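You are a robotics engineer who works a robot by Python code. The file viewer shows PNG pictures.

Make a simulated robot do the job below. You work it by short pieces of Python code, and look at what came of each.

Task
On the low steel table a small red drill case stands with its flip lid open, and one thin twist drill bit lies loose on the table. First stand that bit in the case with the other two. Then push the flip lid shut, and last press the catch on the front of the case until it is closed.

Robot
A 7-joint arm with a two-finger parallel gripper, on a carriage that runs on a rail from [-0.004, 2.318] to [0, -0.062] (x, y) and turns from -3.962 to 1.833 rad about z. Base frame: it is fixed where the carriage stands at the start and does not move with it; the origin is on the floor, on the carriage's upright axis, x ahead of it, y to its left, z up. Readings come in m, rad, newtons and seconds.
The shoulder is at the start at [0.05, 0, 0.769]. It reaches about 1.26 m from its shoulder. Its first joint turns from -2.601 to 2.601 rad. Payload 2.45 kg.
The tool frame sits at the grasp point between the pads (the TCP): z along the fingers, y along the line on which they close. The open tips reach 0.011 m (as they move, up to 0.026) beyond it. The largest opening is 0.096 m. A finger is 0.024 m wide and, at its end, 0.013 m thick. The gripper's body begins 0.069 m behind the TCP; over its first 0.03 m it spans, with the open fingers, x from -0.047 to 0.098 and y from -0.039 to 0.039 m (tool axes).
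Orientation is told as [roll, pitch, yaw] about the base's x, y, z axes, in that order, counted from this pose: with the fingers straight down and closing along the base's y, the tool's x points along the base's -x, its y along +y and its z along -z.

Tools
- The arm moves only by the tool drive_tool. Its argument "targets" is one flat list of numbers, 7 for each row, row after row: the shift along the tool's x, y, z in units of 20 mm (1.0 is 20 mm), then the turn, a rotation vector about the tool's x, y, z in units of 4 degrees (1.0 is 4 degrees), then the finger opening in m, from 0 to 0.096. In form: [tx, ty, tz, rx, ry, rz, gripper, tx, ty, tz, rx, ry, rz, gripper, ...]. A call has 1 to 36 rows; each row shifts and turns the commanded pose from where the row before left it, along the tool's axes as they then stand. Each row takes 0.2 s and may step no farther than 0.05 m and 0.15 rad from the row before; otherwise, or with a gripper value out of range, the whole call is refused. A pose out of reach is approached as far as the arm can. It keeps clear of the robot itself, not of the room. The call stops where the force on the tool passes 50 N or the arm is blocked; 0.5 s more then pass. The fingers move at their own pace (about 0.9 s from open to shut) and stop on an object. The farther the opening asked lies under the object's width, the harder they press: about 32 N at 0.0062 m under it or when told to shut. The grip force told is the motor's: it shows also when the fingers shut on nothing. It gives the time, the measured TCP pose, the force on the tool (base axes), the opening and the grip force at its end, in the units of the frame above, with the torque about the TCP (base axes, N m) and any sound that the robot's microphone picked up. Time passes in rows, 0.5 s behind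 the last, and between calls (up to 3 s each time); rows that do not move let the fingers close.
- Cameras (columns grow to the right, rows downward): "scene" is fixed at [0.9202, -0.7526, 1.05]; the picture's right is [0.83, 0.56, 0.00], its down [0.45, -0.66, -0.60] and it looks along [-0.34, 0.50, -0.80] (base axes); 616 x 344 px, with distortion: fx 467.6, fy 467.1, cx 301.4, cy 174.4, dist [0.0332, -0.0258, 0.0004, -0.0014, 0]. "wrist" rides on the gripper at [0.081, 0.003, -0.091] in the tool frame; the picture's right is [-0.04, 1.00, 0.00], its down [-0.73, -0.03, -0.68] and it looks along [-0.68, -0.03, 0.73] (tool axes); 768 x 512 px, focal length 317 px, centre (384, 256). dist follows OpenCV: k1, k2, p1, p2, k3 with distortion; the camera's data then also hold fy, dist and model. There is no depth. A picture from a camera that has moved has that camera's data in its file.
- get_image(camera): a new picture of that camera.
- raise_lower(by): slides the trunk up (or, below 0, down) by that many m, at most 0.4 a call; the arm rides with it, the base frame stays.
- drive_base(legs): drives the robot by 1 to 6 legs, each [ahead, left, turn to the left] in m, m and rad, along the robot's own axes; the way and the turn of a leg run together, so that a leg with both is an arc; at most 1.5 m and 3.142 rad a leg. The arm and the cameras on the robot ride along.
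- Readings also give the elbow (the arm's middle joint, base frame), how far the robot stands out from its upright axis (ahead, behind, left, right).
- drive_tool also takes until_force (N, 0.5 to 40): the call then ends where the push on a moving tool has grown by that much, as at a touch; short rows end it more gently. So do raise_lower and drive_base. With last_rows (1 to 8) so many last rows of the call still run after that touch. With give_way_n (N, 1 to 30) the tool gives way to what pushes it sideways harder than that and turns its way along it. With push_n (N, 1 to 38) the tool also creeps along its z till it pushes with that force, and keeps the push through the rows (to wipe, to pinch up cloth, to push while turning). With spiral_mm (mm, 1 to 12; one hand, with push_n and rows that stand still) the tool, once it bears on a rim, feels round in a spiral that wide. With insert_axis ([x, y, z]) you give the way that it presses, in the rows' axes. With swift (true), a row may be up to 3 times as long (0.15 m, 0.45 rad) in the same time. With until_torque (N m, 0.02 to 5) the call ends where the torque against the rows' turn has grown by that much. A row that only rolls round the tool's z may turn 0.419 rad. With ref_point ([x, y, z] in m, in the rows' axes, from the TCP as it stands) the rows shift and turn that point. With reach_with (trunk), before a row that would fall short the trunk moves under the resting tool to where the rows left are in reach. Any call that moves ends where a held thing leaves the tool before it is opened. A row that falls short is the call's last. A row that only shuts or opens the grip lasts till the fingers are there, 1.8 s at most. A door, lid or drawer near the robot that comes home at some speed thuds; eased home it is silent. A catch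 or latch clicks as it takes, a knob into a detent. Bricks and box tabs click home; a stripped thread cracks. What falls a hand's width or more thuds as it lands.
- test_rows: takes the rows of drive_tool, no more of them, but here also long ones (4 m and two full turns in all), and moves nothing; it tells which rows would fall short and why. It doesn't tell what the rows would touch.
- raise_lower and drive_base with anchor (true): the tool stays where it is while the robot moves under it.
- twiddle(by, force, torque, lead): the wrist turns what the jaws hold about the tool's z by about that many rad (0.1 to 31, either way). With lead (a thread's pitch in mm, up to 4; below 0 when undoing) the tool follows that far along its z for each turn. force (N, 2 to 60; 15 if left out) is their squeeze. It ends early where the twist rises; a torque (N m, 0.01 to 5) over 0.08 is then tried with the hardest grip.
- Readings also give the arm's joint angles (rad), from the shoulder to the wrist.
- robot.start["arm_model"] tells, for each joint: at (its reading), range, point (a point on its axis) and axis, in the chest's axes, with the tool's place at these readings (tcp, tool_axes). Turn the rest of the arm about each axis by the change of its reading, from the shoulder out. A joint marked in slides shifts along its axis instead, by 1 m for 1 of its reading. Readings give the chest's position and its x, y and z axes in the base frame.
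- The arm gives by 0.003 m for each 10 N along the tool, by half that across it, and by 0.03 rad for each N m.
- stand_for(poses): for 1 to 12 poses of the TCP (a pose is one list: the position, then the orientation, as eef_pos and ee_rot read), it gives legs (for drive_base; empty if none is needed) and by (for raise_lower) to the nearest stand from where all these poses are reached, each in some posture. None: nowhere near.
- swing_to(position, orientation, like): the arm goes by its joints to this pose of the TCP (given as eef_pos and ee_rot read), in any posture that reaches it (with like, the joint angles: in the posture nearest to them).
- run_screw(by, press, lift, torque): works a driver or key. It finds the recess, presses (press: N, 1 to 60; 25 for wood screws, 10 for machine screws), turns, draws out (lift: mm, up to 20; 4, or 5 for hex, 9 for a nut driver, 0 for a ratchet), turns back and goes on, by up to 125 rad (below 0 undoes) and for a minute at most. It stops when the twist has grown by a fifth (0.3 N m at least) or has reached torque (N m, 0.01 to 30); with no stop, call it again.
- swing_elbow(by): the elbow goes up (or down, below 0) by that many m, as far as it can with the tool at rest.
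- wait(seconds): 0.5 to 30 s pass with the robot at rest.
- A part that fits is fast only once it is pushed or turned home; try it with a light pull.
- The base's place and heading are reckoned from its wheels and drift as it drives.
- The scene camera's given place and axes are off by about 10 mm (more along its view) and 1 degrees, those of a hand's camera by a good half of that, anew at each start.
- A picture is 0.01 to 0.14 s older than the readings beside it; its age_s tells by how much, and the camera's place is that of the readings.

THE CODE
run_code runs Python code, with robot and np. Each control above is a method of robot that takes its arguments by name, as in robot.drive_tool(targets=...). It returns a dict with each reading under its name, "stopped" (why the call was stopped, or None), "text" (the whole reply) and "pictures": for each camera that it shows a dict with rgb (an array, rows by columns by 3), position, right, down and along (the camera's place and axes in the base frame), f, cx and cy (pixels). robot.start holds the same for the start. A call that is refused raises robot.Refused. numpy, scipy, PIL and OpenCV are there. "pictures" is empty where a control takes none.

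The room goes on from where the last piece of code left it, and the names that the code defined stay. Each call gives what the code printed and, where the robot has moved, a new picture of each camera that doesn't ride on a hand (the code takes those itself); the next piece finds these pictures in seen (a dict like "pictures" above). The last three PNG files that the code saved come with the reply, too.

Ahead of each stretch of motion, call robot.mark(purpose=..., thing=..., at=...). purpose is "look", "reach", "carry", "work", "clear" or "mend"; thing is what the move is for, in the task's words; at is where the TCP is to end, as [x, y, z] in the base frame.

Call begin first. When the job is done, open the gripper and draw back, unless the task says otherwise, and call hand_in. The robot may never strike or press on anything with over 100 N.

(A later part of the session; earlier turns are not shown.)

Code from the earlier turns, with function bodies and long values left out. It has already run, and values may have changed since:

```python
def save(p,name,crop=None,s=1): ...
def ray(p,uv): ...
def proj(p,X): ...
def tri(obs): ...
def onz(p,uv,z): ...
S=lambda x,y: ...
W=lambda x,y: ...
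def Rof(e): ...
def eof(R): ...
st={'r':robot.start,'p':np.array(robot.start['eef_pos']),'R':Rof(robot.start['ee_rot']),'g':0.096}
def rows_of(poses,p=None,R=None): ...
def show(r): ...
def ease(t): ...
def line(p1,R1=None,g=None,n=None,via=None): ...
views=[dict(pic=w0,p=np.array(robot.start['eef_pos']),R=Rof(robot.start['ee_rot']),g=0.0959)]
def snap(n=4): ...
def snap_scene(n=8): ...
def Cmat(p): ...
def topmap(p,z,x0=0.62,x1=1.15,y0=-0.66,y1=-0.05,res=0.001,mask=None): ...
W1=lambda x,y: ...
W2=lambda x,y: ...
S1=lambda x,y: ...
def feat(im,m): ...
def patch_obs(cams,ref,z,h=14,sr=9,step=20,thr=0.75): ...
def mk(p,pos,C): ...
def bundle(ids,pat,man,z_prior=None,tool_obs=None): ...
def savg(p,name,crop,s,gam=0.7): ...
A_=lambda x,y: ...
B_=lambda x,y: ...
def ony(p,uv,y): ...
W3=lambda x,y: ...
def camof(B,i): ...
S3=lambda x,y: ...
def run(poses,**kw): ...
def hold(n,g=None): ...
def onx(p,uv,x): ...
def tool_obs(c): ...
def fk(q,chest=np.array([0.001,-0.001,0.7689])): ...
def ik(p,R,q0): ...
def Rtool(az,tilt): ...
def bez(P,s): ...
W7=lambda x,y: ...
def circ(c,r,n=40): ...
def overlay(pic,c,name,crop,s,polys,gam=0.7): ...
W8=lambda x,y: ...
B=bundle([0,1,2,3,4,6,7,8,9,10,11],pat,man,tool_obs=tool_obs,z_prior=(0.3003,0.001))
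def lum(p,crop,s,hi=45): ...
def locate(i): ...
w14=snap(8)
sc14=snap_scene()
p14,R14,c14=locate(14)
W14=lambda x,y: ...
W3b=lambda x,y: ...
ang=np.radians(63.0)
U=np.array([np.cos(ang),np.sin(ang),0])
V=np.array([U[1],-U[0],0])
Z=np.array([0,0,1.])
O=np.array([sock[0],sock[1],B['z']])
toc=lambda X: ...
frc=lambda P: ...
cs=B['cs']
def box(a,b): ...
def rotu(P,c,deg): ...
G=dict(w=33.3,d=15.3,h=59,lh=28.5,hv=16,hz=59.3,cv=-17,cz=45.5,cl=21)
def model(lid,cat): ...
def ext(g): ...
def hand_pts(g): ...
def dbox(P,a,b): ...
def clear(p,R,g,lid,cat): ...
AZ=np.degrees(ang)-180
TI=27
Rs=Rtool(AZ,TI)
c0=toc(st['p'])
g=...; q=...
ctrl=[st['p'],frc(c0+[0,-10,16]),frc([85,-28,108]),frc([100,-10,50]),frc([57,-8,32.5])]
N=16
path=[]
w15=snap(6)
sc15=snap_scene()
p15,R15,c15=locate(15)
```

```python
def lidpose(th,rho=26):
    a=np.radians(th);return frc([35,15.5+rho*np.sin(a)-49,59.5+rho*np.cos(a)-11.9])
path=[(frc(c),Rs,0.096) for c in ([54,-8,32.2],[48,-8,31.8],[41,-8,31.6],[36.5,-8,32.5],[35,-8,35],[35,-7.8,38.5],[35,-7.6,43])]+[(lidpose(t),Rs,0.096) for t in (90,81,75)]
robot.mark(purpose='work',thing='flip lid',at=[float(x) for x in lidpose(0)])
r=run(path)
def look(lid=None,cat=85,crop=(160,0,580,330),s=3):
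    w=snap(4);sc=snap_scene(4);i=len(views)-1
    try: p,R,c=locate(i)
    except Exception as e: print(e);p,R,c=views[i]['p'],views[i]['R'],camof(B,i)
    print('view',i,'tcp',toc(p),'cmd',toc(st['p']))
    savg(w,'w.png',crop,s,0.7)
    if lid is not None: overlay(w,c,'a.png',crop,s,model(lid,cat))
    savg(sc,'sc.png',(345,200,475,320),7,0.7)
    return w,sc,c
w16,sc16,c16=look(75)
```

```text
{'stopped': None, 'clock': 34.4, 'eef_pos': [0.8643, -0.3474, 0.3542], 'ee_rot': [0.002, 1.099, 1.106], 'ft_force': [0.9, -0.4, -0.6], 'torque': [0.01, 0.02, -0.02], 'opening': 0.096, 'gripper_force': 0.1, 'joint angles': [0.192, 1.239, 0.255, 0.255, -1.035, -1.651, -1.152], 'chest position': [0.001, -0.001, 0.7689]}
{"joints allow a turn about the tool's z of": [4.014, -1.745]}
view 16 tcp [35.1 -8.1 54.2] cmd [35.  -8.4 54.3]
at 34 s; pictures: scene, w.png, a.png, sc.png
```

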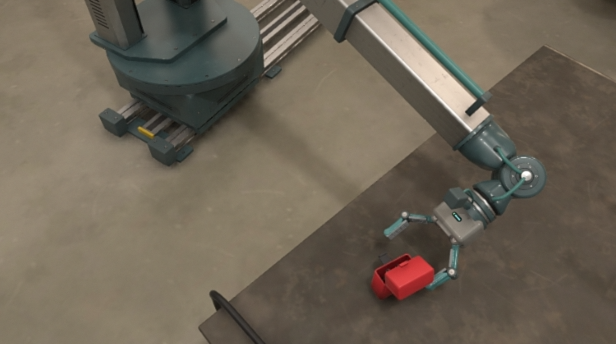

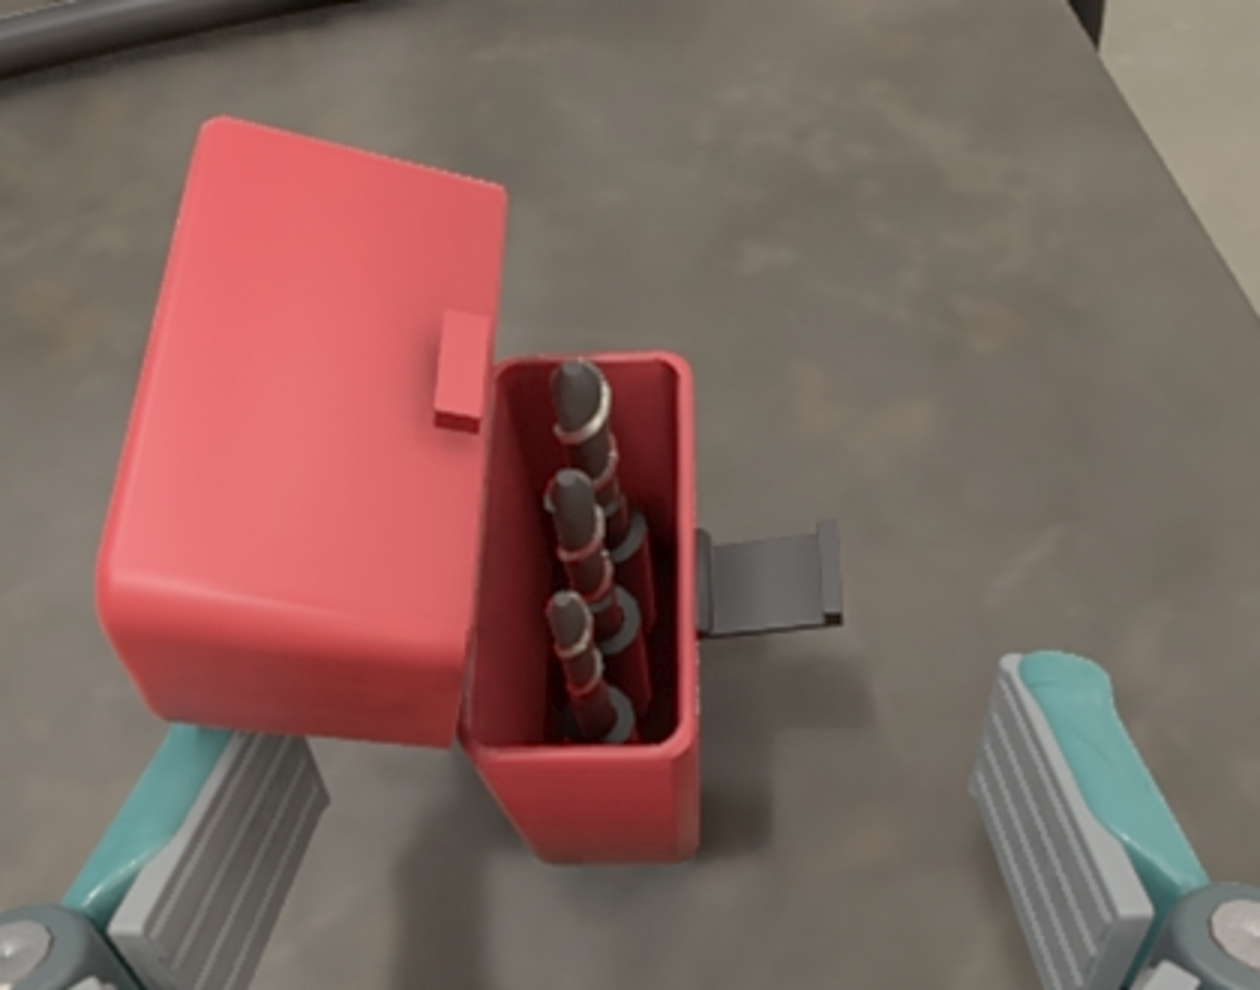

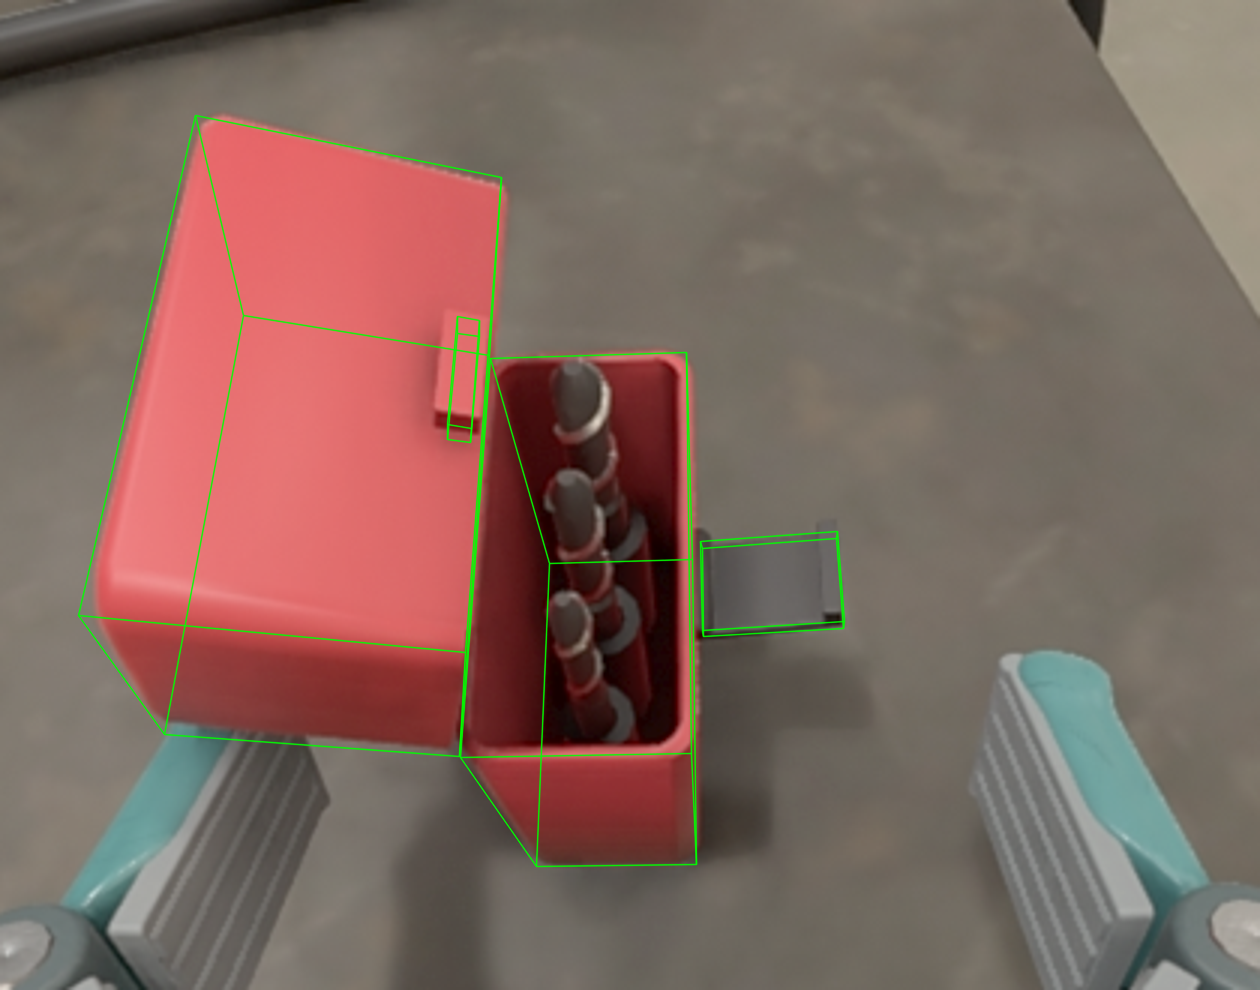

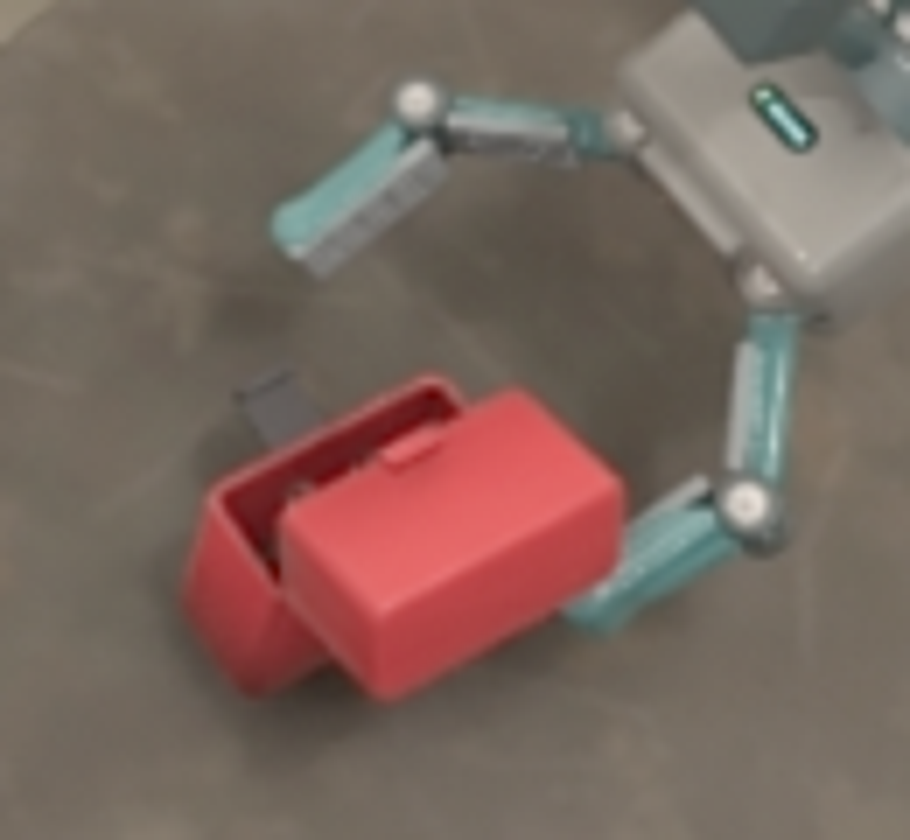

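```python
r=run([(lidpose(t),Rs,0.096) for t in (71,64,56,48,41,34,27,21,15,10,6,3)],until_force=4)
w17,sc17,c17=look(0)
```

```text
{'stopped': None, 'clock': 37.2, 'eef_pos': [0.8432, -0.3363, 0.3734], 'ee_rot': [0.001, 1.099, 1.106], 'ft_force': [0.5, -1.2, 0.1], 'torque': [-0.02, 0.0, 0.0], 'opening': 0.096, 'gripper_force': 0.2, 'joint angles': [0.185, 1.25, 0.241, 0.241, -1.035, -1.663, -1.157], 'chest position': [0.001, -0.001, 0.7689]}
{"joints allow a turn about the tool's z of": [4.014, -1.745], 'heard': 'thud'}
view 17 tcp [ 35.7 -31.6  72.9] cmd [ 35.  -32.1  73.6]
at 37 s; pictures: scene, w.png, a.png, sc.png
```

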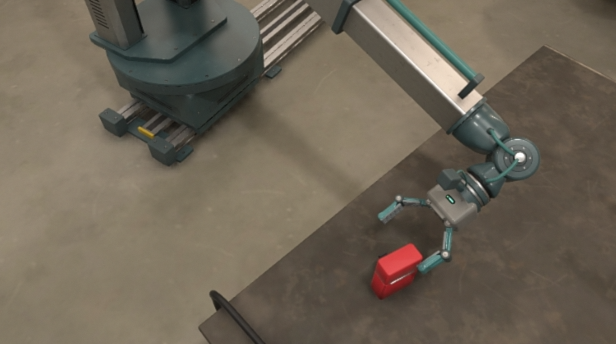

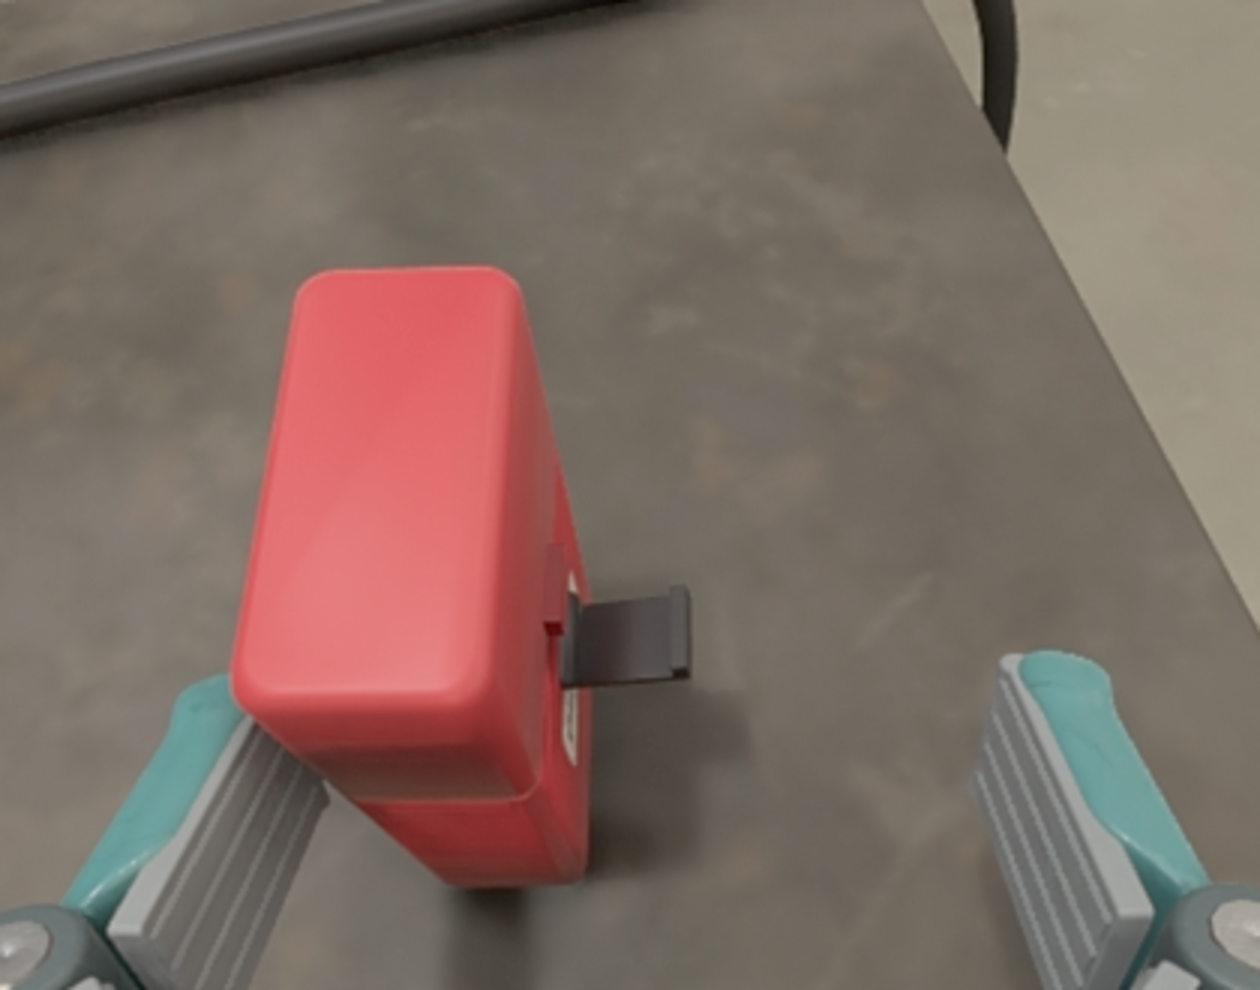

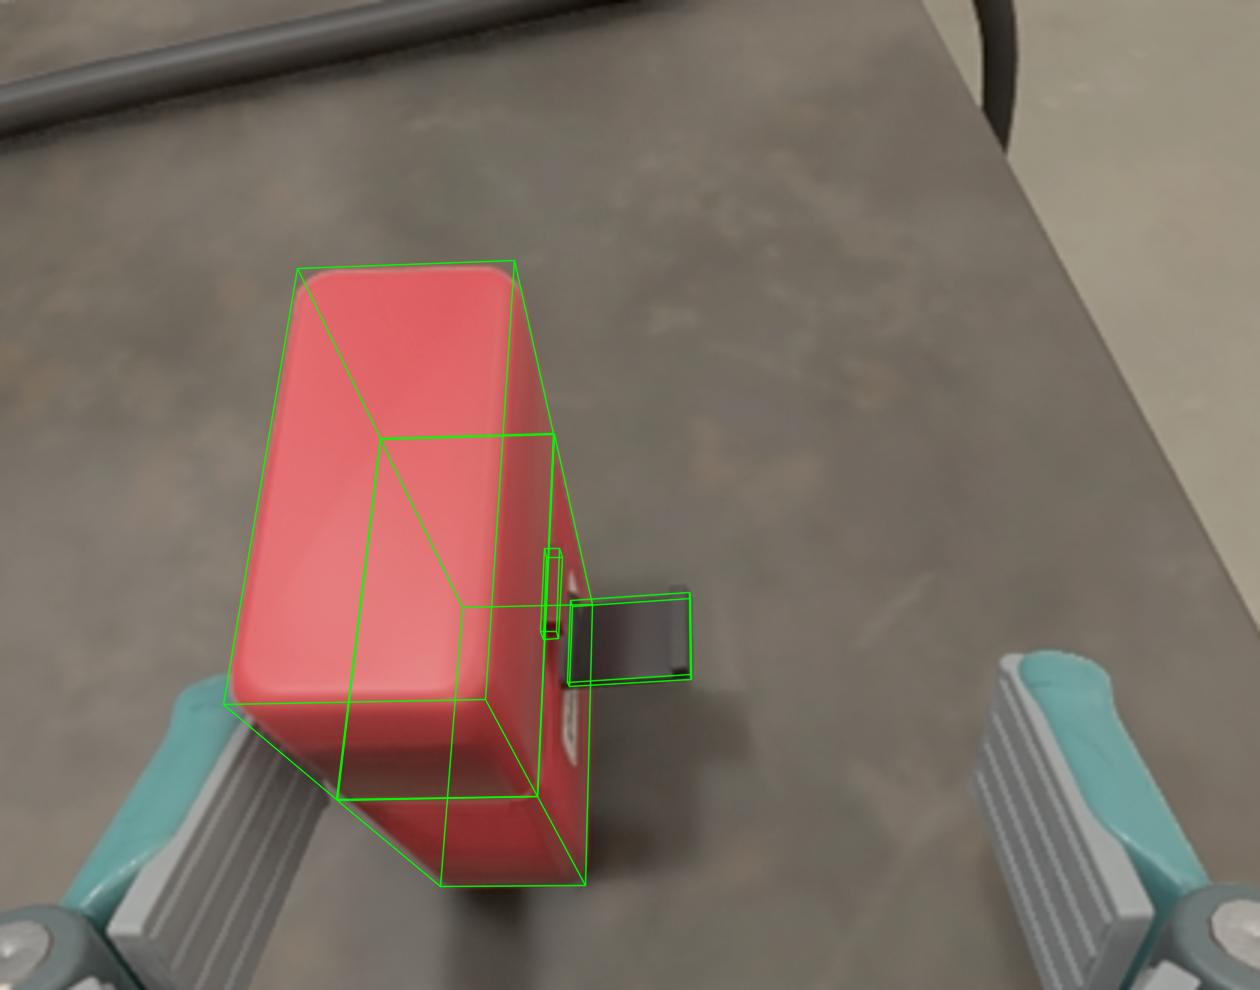

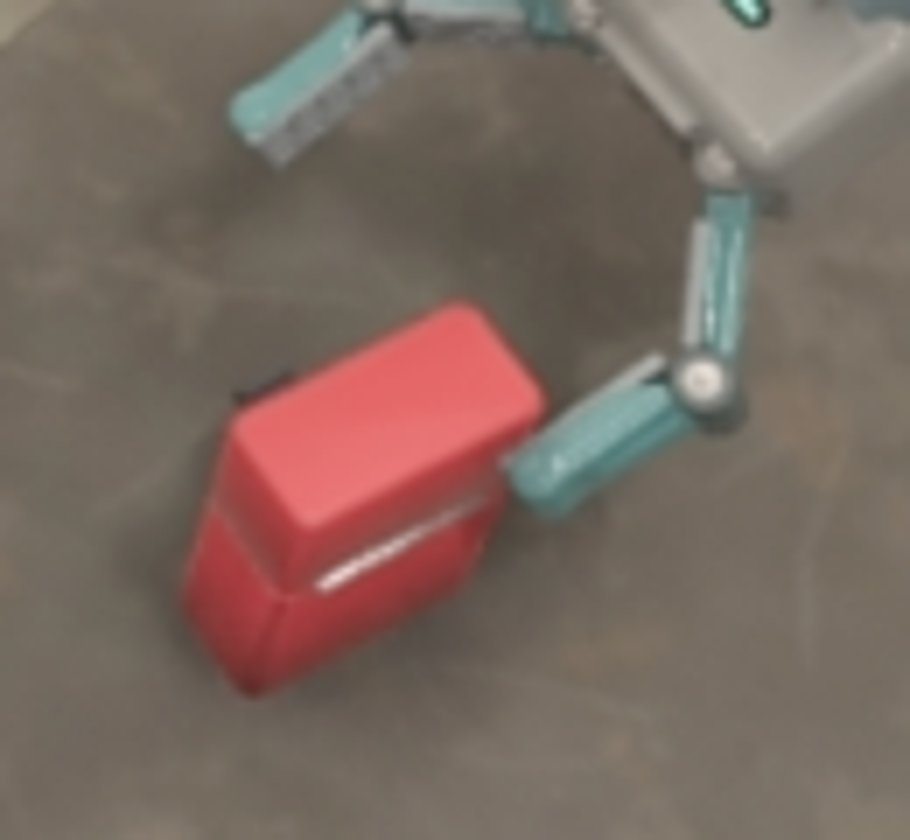

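```python
c0=toc(st['p']);ctrl=[st['p'],frc([33,-16,68]),frc([24,-7.5,40]),frc([17.5,-7.3,32])];N=8
gs=[0.096]*5+[0.08,0.074,0.066]
path=[(bez(ctrl,ease(i/N)),Rs,gs[i-1]) for i in range(1,N+1)]+[(ctrl[-1],Rs,0.05)]
ok=True
for i,(p,R,g) in enumerate(path):
    g2=path[min(i+1,len(path)-1)][2];c=clear(p,R,g2,0,85);print(toc(p),g,c['front'],c['back'],c['body'].min())
    ok&=min(c['front'].min(),c['back'].min())>1.5
if ok:
    robot.mark(purpose='reach',thing='catch on the front of the case',at=[float(x) for x in ctrl[-1]])
    r=run(path)
    w18,sc18,c18=look(0,85,(230,40,530,320),4)
```

```text
[ 34.7 -30.3  72.8] 0.096 [64.  76.3 64.  47.3 57.1] [ 3.4 15.7  3.4 42.3 57.1] 60.4
[ 33.7 -25.5  69.8] 0.096 [59.2 71.5 59.2 42.  54.1] [ 8.2 20.5  8.2 45.1 54.1] 58.0
[ 31.4 -19.4  63.2] 0.096 [53.1 65.4 53.1 34.2 47.6] [14.3 26.6 14.3 48.6 47.6] 51.8
[ 27.9 -13.7  53.7] 0.096 [47.4 59.7 47.4 26.  38. ] [20.  32.3 20.  52.  38. ] 42.3
[24.  -9.8 43.9] 0.096 [35.5 47.8 35.5 12.2 25.1] [15.9 28.2 15.9 47.  25.1] 32.4
[20.5 -7.9 36.7] 0.08 [30.6 42.9 30.7  7.4 17.1] [14.8 27.1 14.9 46.1 17.1] 25.2
[18.3 -7.4 33. ] 0.074 [26.1 38.4 26.7  4.6 12.5] [11.3 23.6 12.7 42.8 12.5] 21.6
[17.5 -7.3 32. ] 0.066 [18.  30.3 19.7  3.9 10.1] [ 3.4 15.7  7.8 35.  10.1] 20.6
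[17.5 -7.3 32. ] 0.05 [18.  30.3 19.7  3.9 10.1] [ 3.4 15.7  7.8 35.  10.1] 20.6
{'stopped': None, 'clock': 39.5, 'eef_pos': [0.8571, -0.3643, 0.3326], 'ee_rot': [0.007, 1.102, 1.108], 'ft_force': [-0.2, -0.3, -0.5], 'torque': [0.0, 0.03, 0.0], 'opening': 0.0498, 'gripper_force': 0.0, 'joint angles': [0.211, 1.216, 0.258, 0.258, -1.042, -1.627, -1.141], 'chest position': [0.001, -0.001, 0.7689]}
{"joints allow a turn about the tool's z of": [4.014, -1.745]}
view 18 tcp [17.7 -6.3 31.8] cmd [17.5 -7.3 32. ]
at 40 s; pictures: scene, w.png, a.png, sc.png
```

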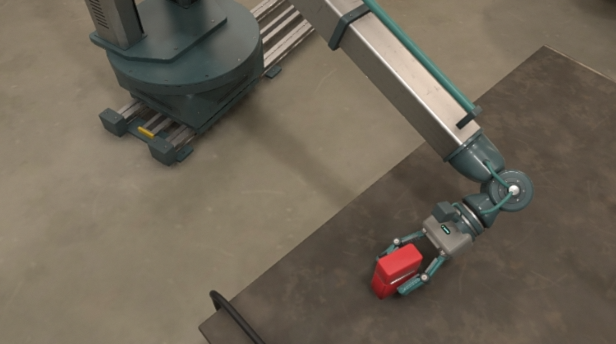

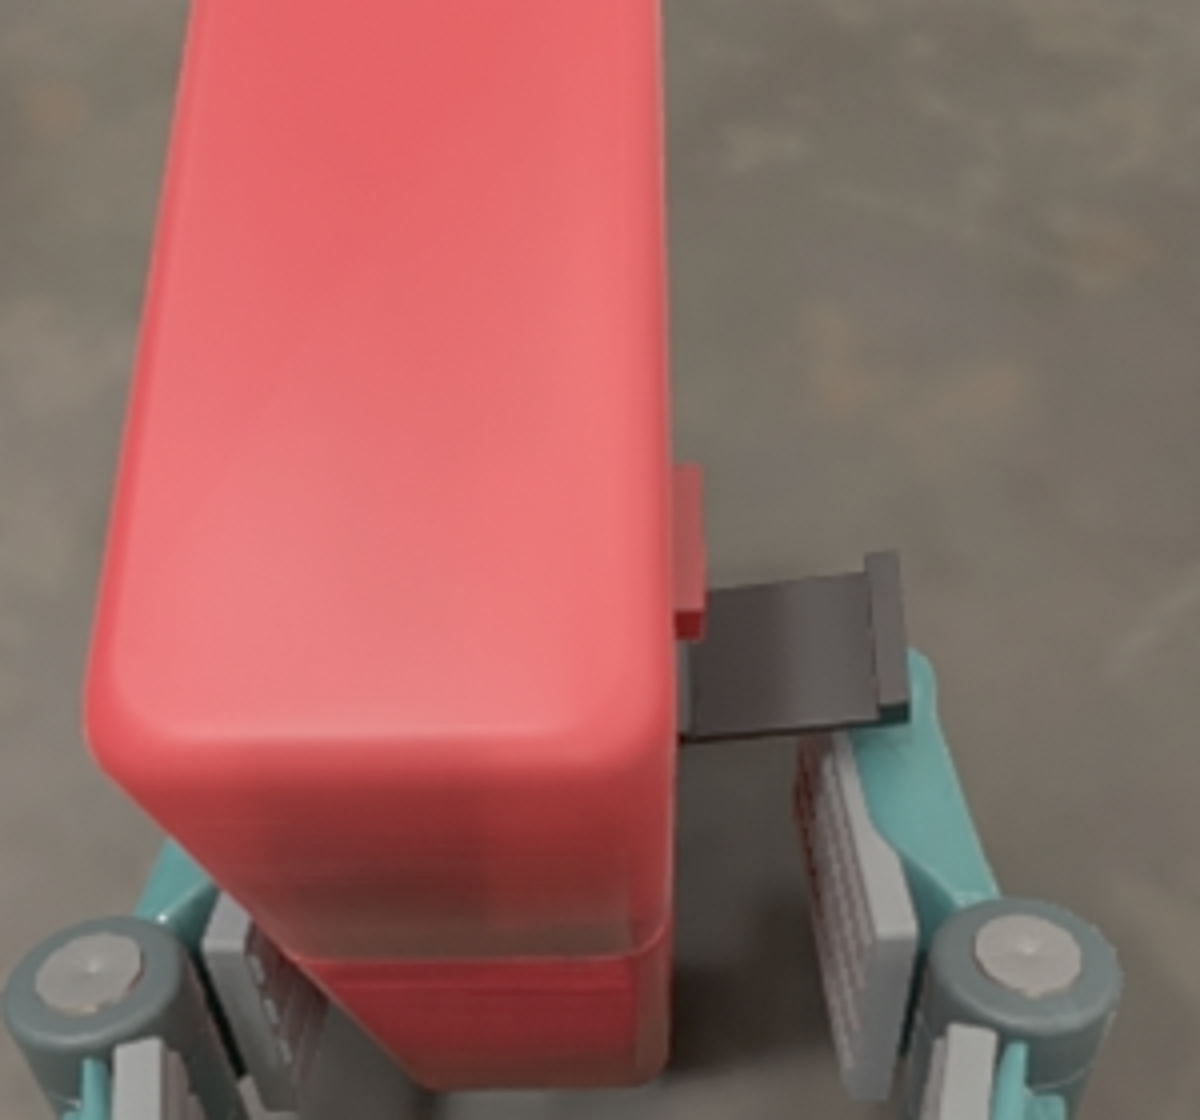

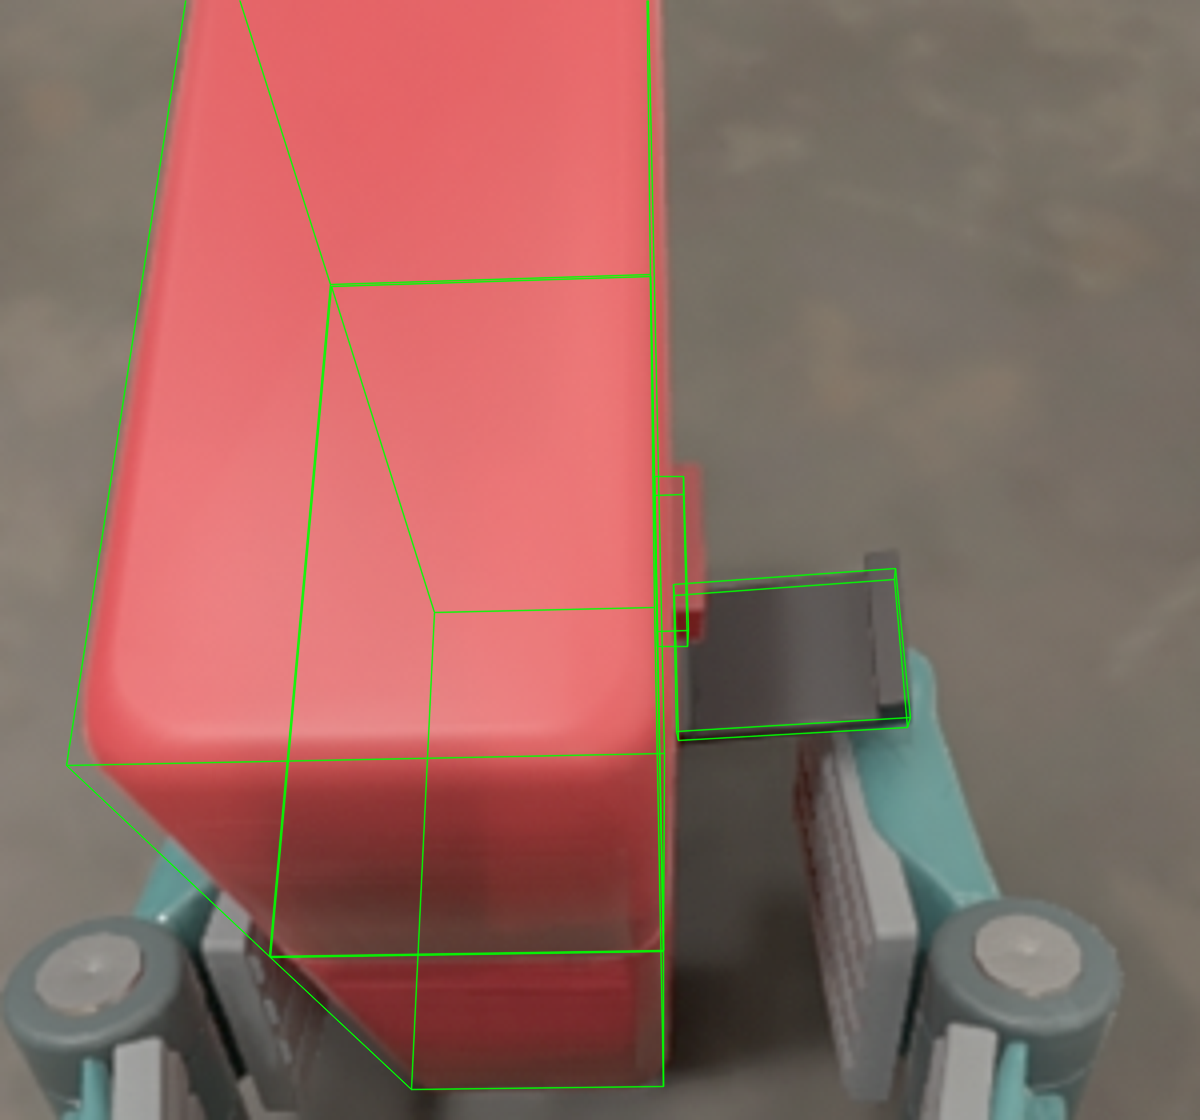

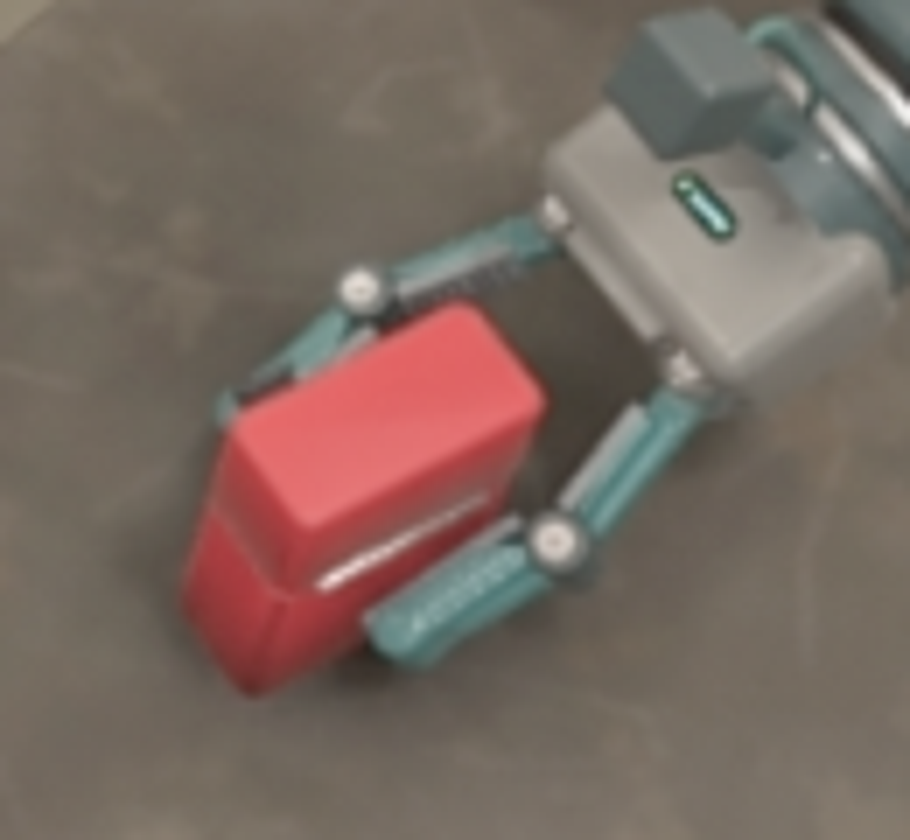

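```python
def catpose(psi,g,rho=16):
    a=np.radians(psi);v=-17.5-rho*np.sin(a)-2.5*np.cos(a);z=46+rho*np.cos(a)-2.5*np.sin(a)
    return frc([17.5,v+g*500+1-0.5,z-8.7])
robot.mark(purpose='work',thing='catch on the front of the case',at=[float(x) for x in frc([17.5,-3.2,56])])
path=[(frc([17.5,-7.6,34]),Rs,0.05)]+[(catpose(t,0.05),Rs,0.05) for t in (85,76,66,56,48,43)]
r=run(path,until_force=4)
w19,sc19,c19=look(0,43,(230,40,530,320),4)
```

```text
{'stopped': None, 'clock': 41.3, 'eef_pos': [0.8565, -0.3651, 0.3485], 'ee_rot': [0.005, 1.101, 1.108], 'ft_force': [0.0, 0.4, 0.0], 'torque': [0.0, 0.03, -0.01], 'opening': 0.0498, 'gripper_force': 0.6, 'joint angles': [0.213, 1.23, 0.257, 0.257, -1.044, -1.634, -1.155], 'chest position': [0.001, -0.001, 0.7689]}
{"joints allow a turn about the tool's z of": [4.014, -1.745]}
view 19 tcp [17.3 -5.  47.1] cmd [17.5 -4.7 47.3]
at 42 s; pictures: scene, w.png, a.png, sc.png
```

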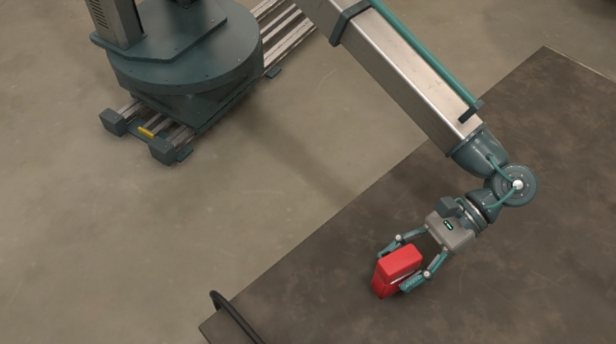

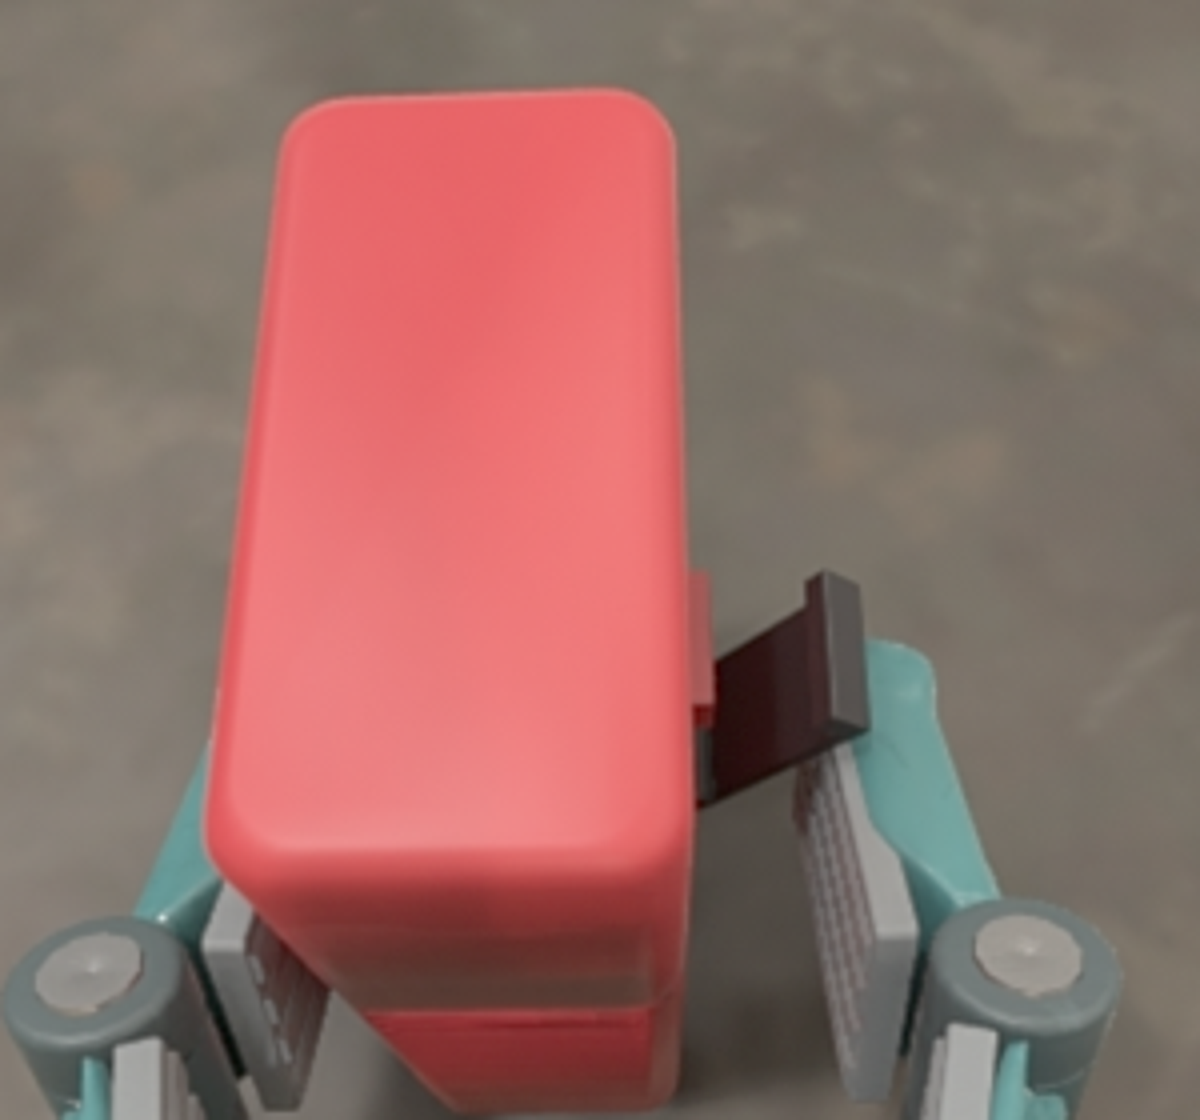

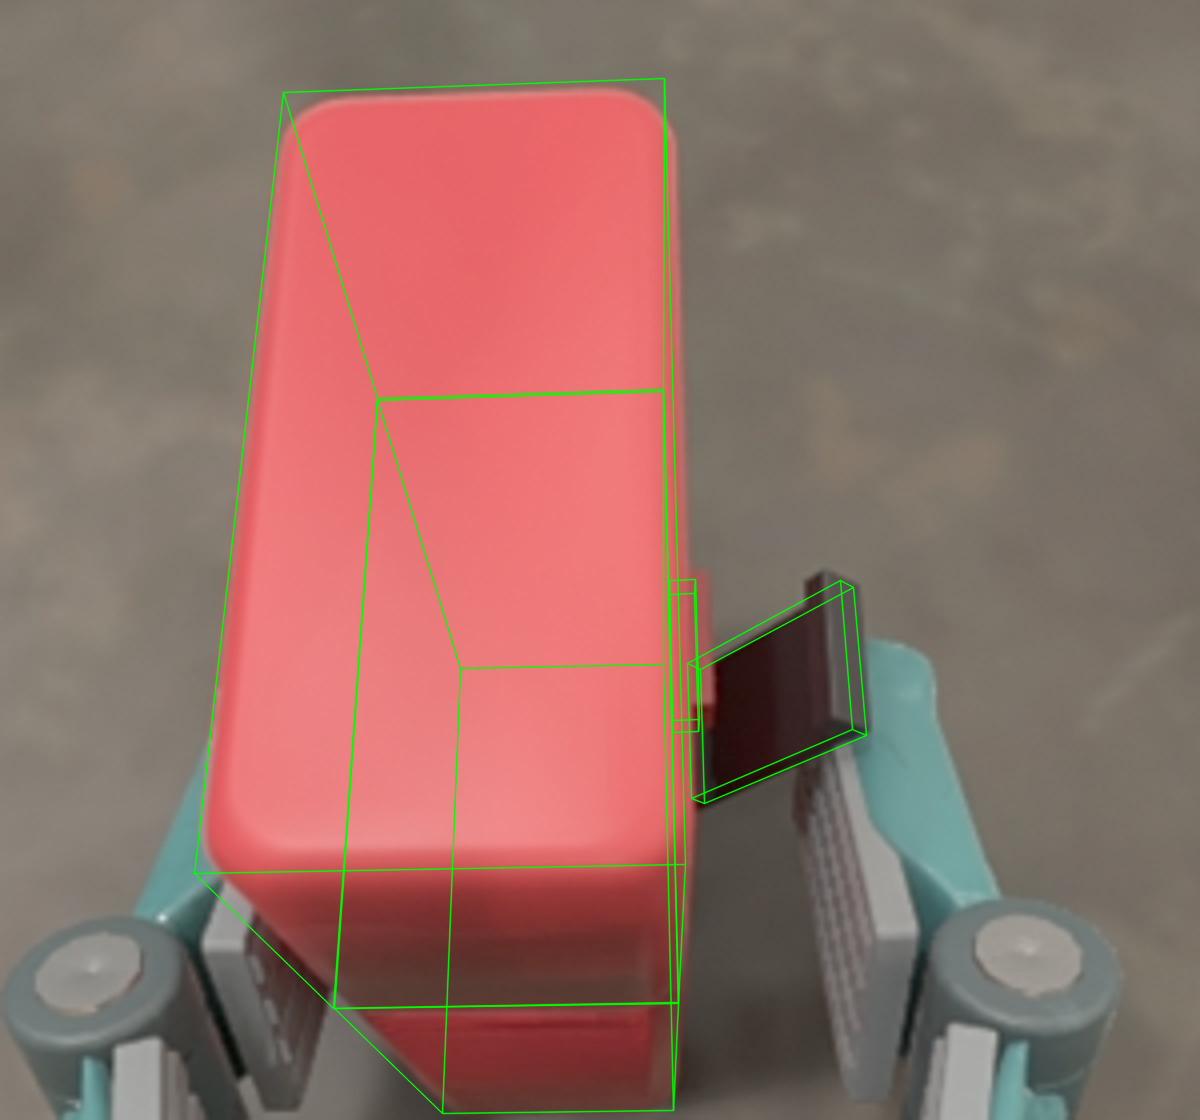

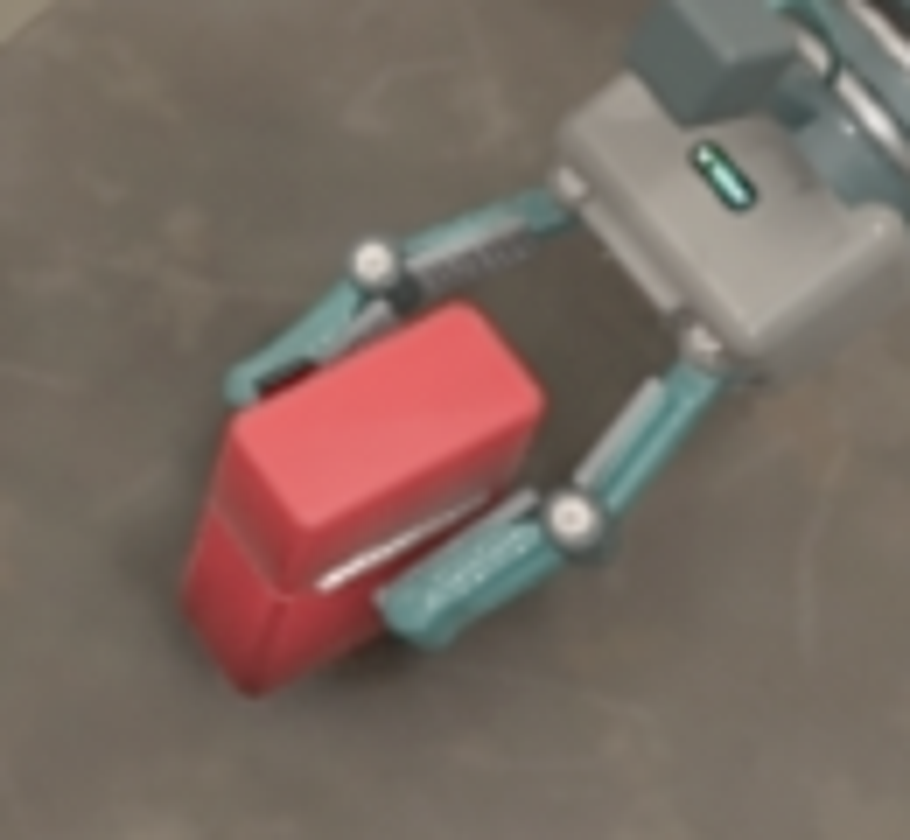

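```python
path=[(frc([17.5,v,z]),Rs,g) for v,z,g in ((-4.6,49.5,0.05),(-4.2,51.5,0.046),(-3.6,53,0.046),(-3.2,54,0.042),(-3.0,54.5,0.042),(-3.0,54.5,0.038),(-3.0,54.5,0.038),(-3.0,54.5,0.034),(-3.0,54.5,0.034))]
r=run(path)
w20,sc20,c20=look(0,0,(290,140,490,330),6)
```

```text
{'stopped': None, 'clock': 43.4, 'eef_pos': [0.8606, -0.3665, 0.3541], 'ee_rot': [0.004, 1.101, 1.108], 'ft_force': [-0.1, 0.5, -0.1], 'torque': [0.0, -0.05, -0.02], 'opening': 0.0377, 'gripper_force': 14.9, 'joint angles': [0.213, 1.239, 0.255, 0.255, -1.044, -1.637, -1.162], 'chest position': [0.001, -0.001, 0.7689]}
{'mean force': [-0.22, 0.19, -0.24], "joints allow a turn about the tool's z of": [4.014, -1.745], 'heard': 'click'}
view 20 tcp [17.2 -2.5 54.2] cmd [17.5 -3.  54.5]
at 43 s; pictures: scene, w.png, a.png, sc.png
```

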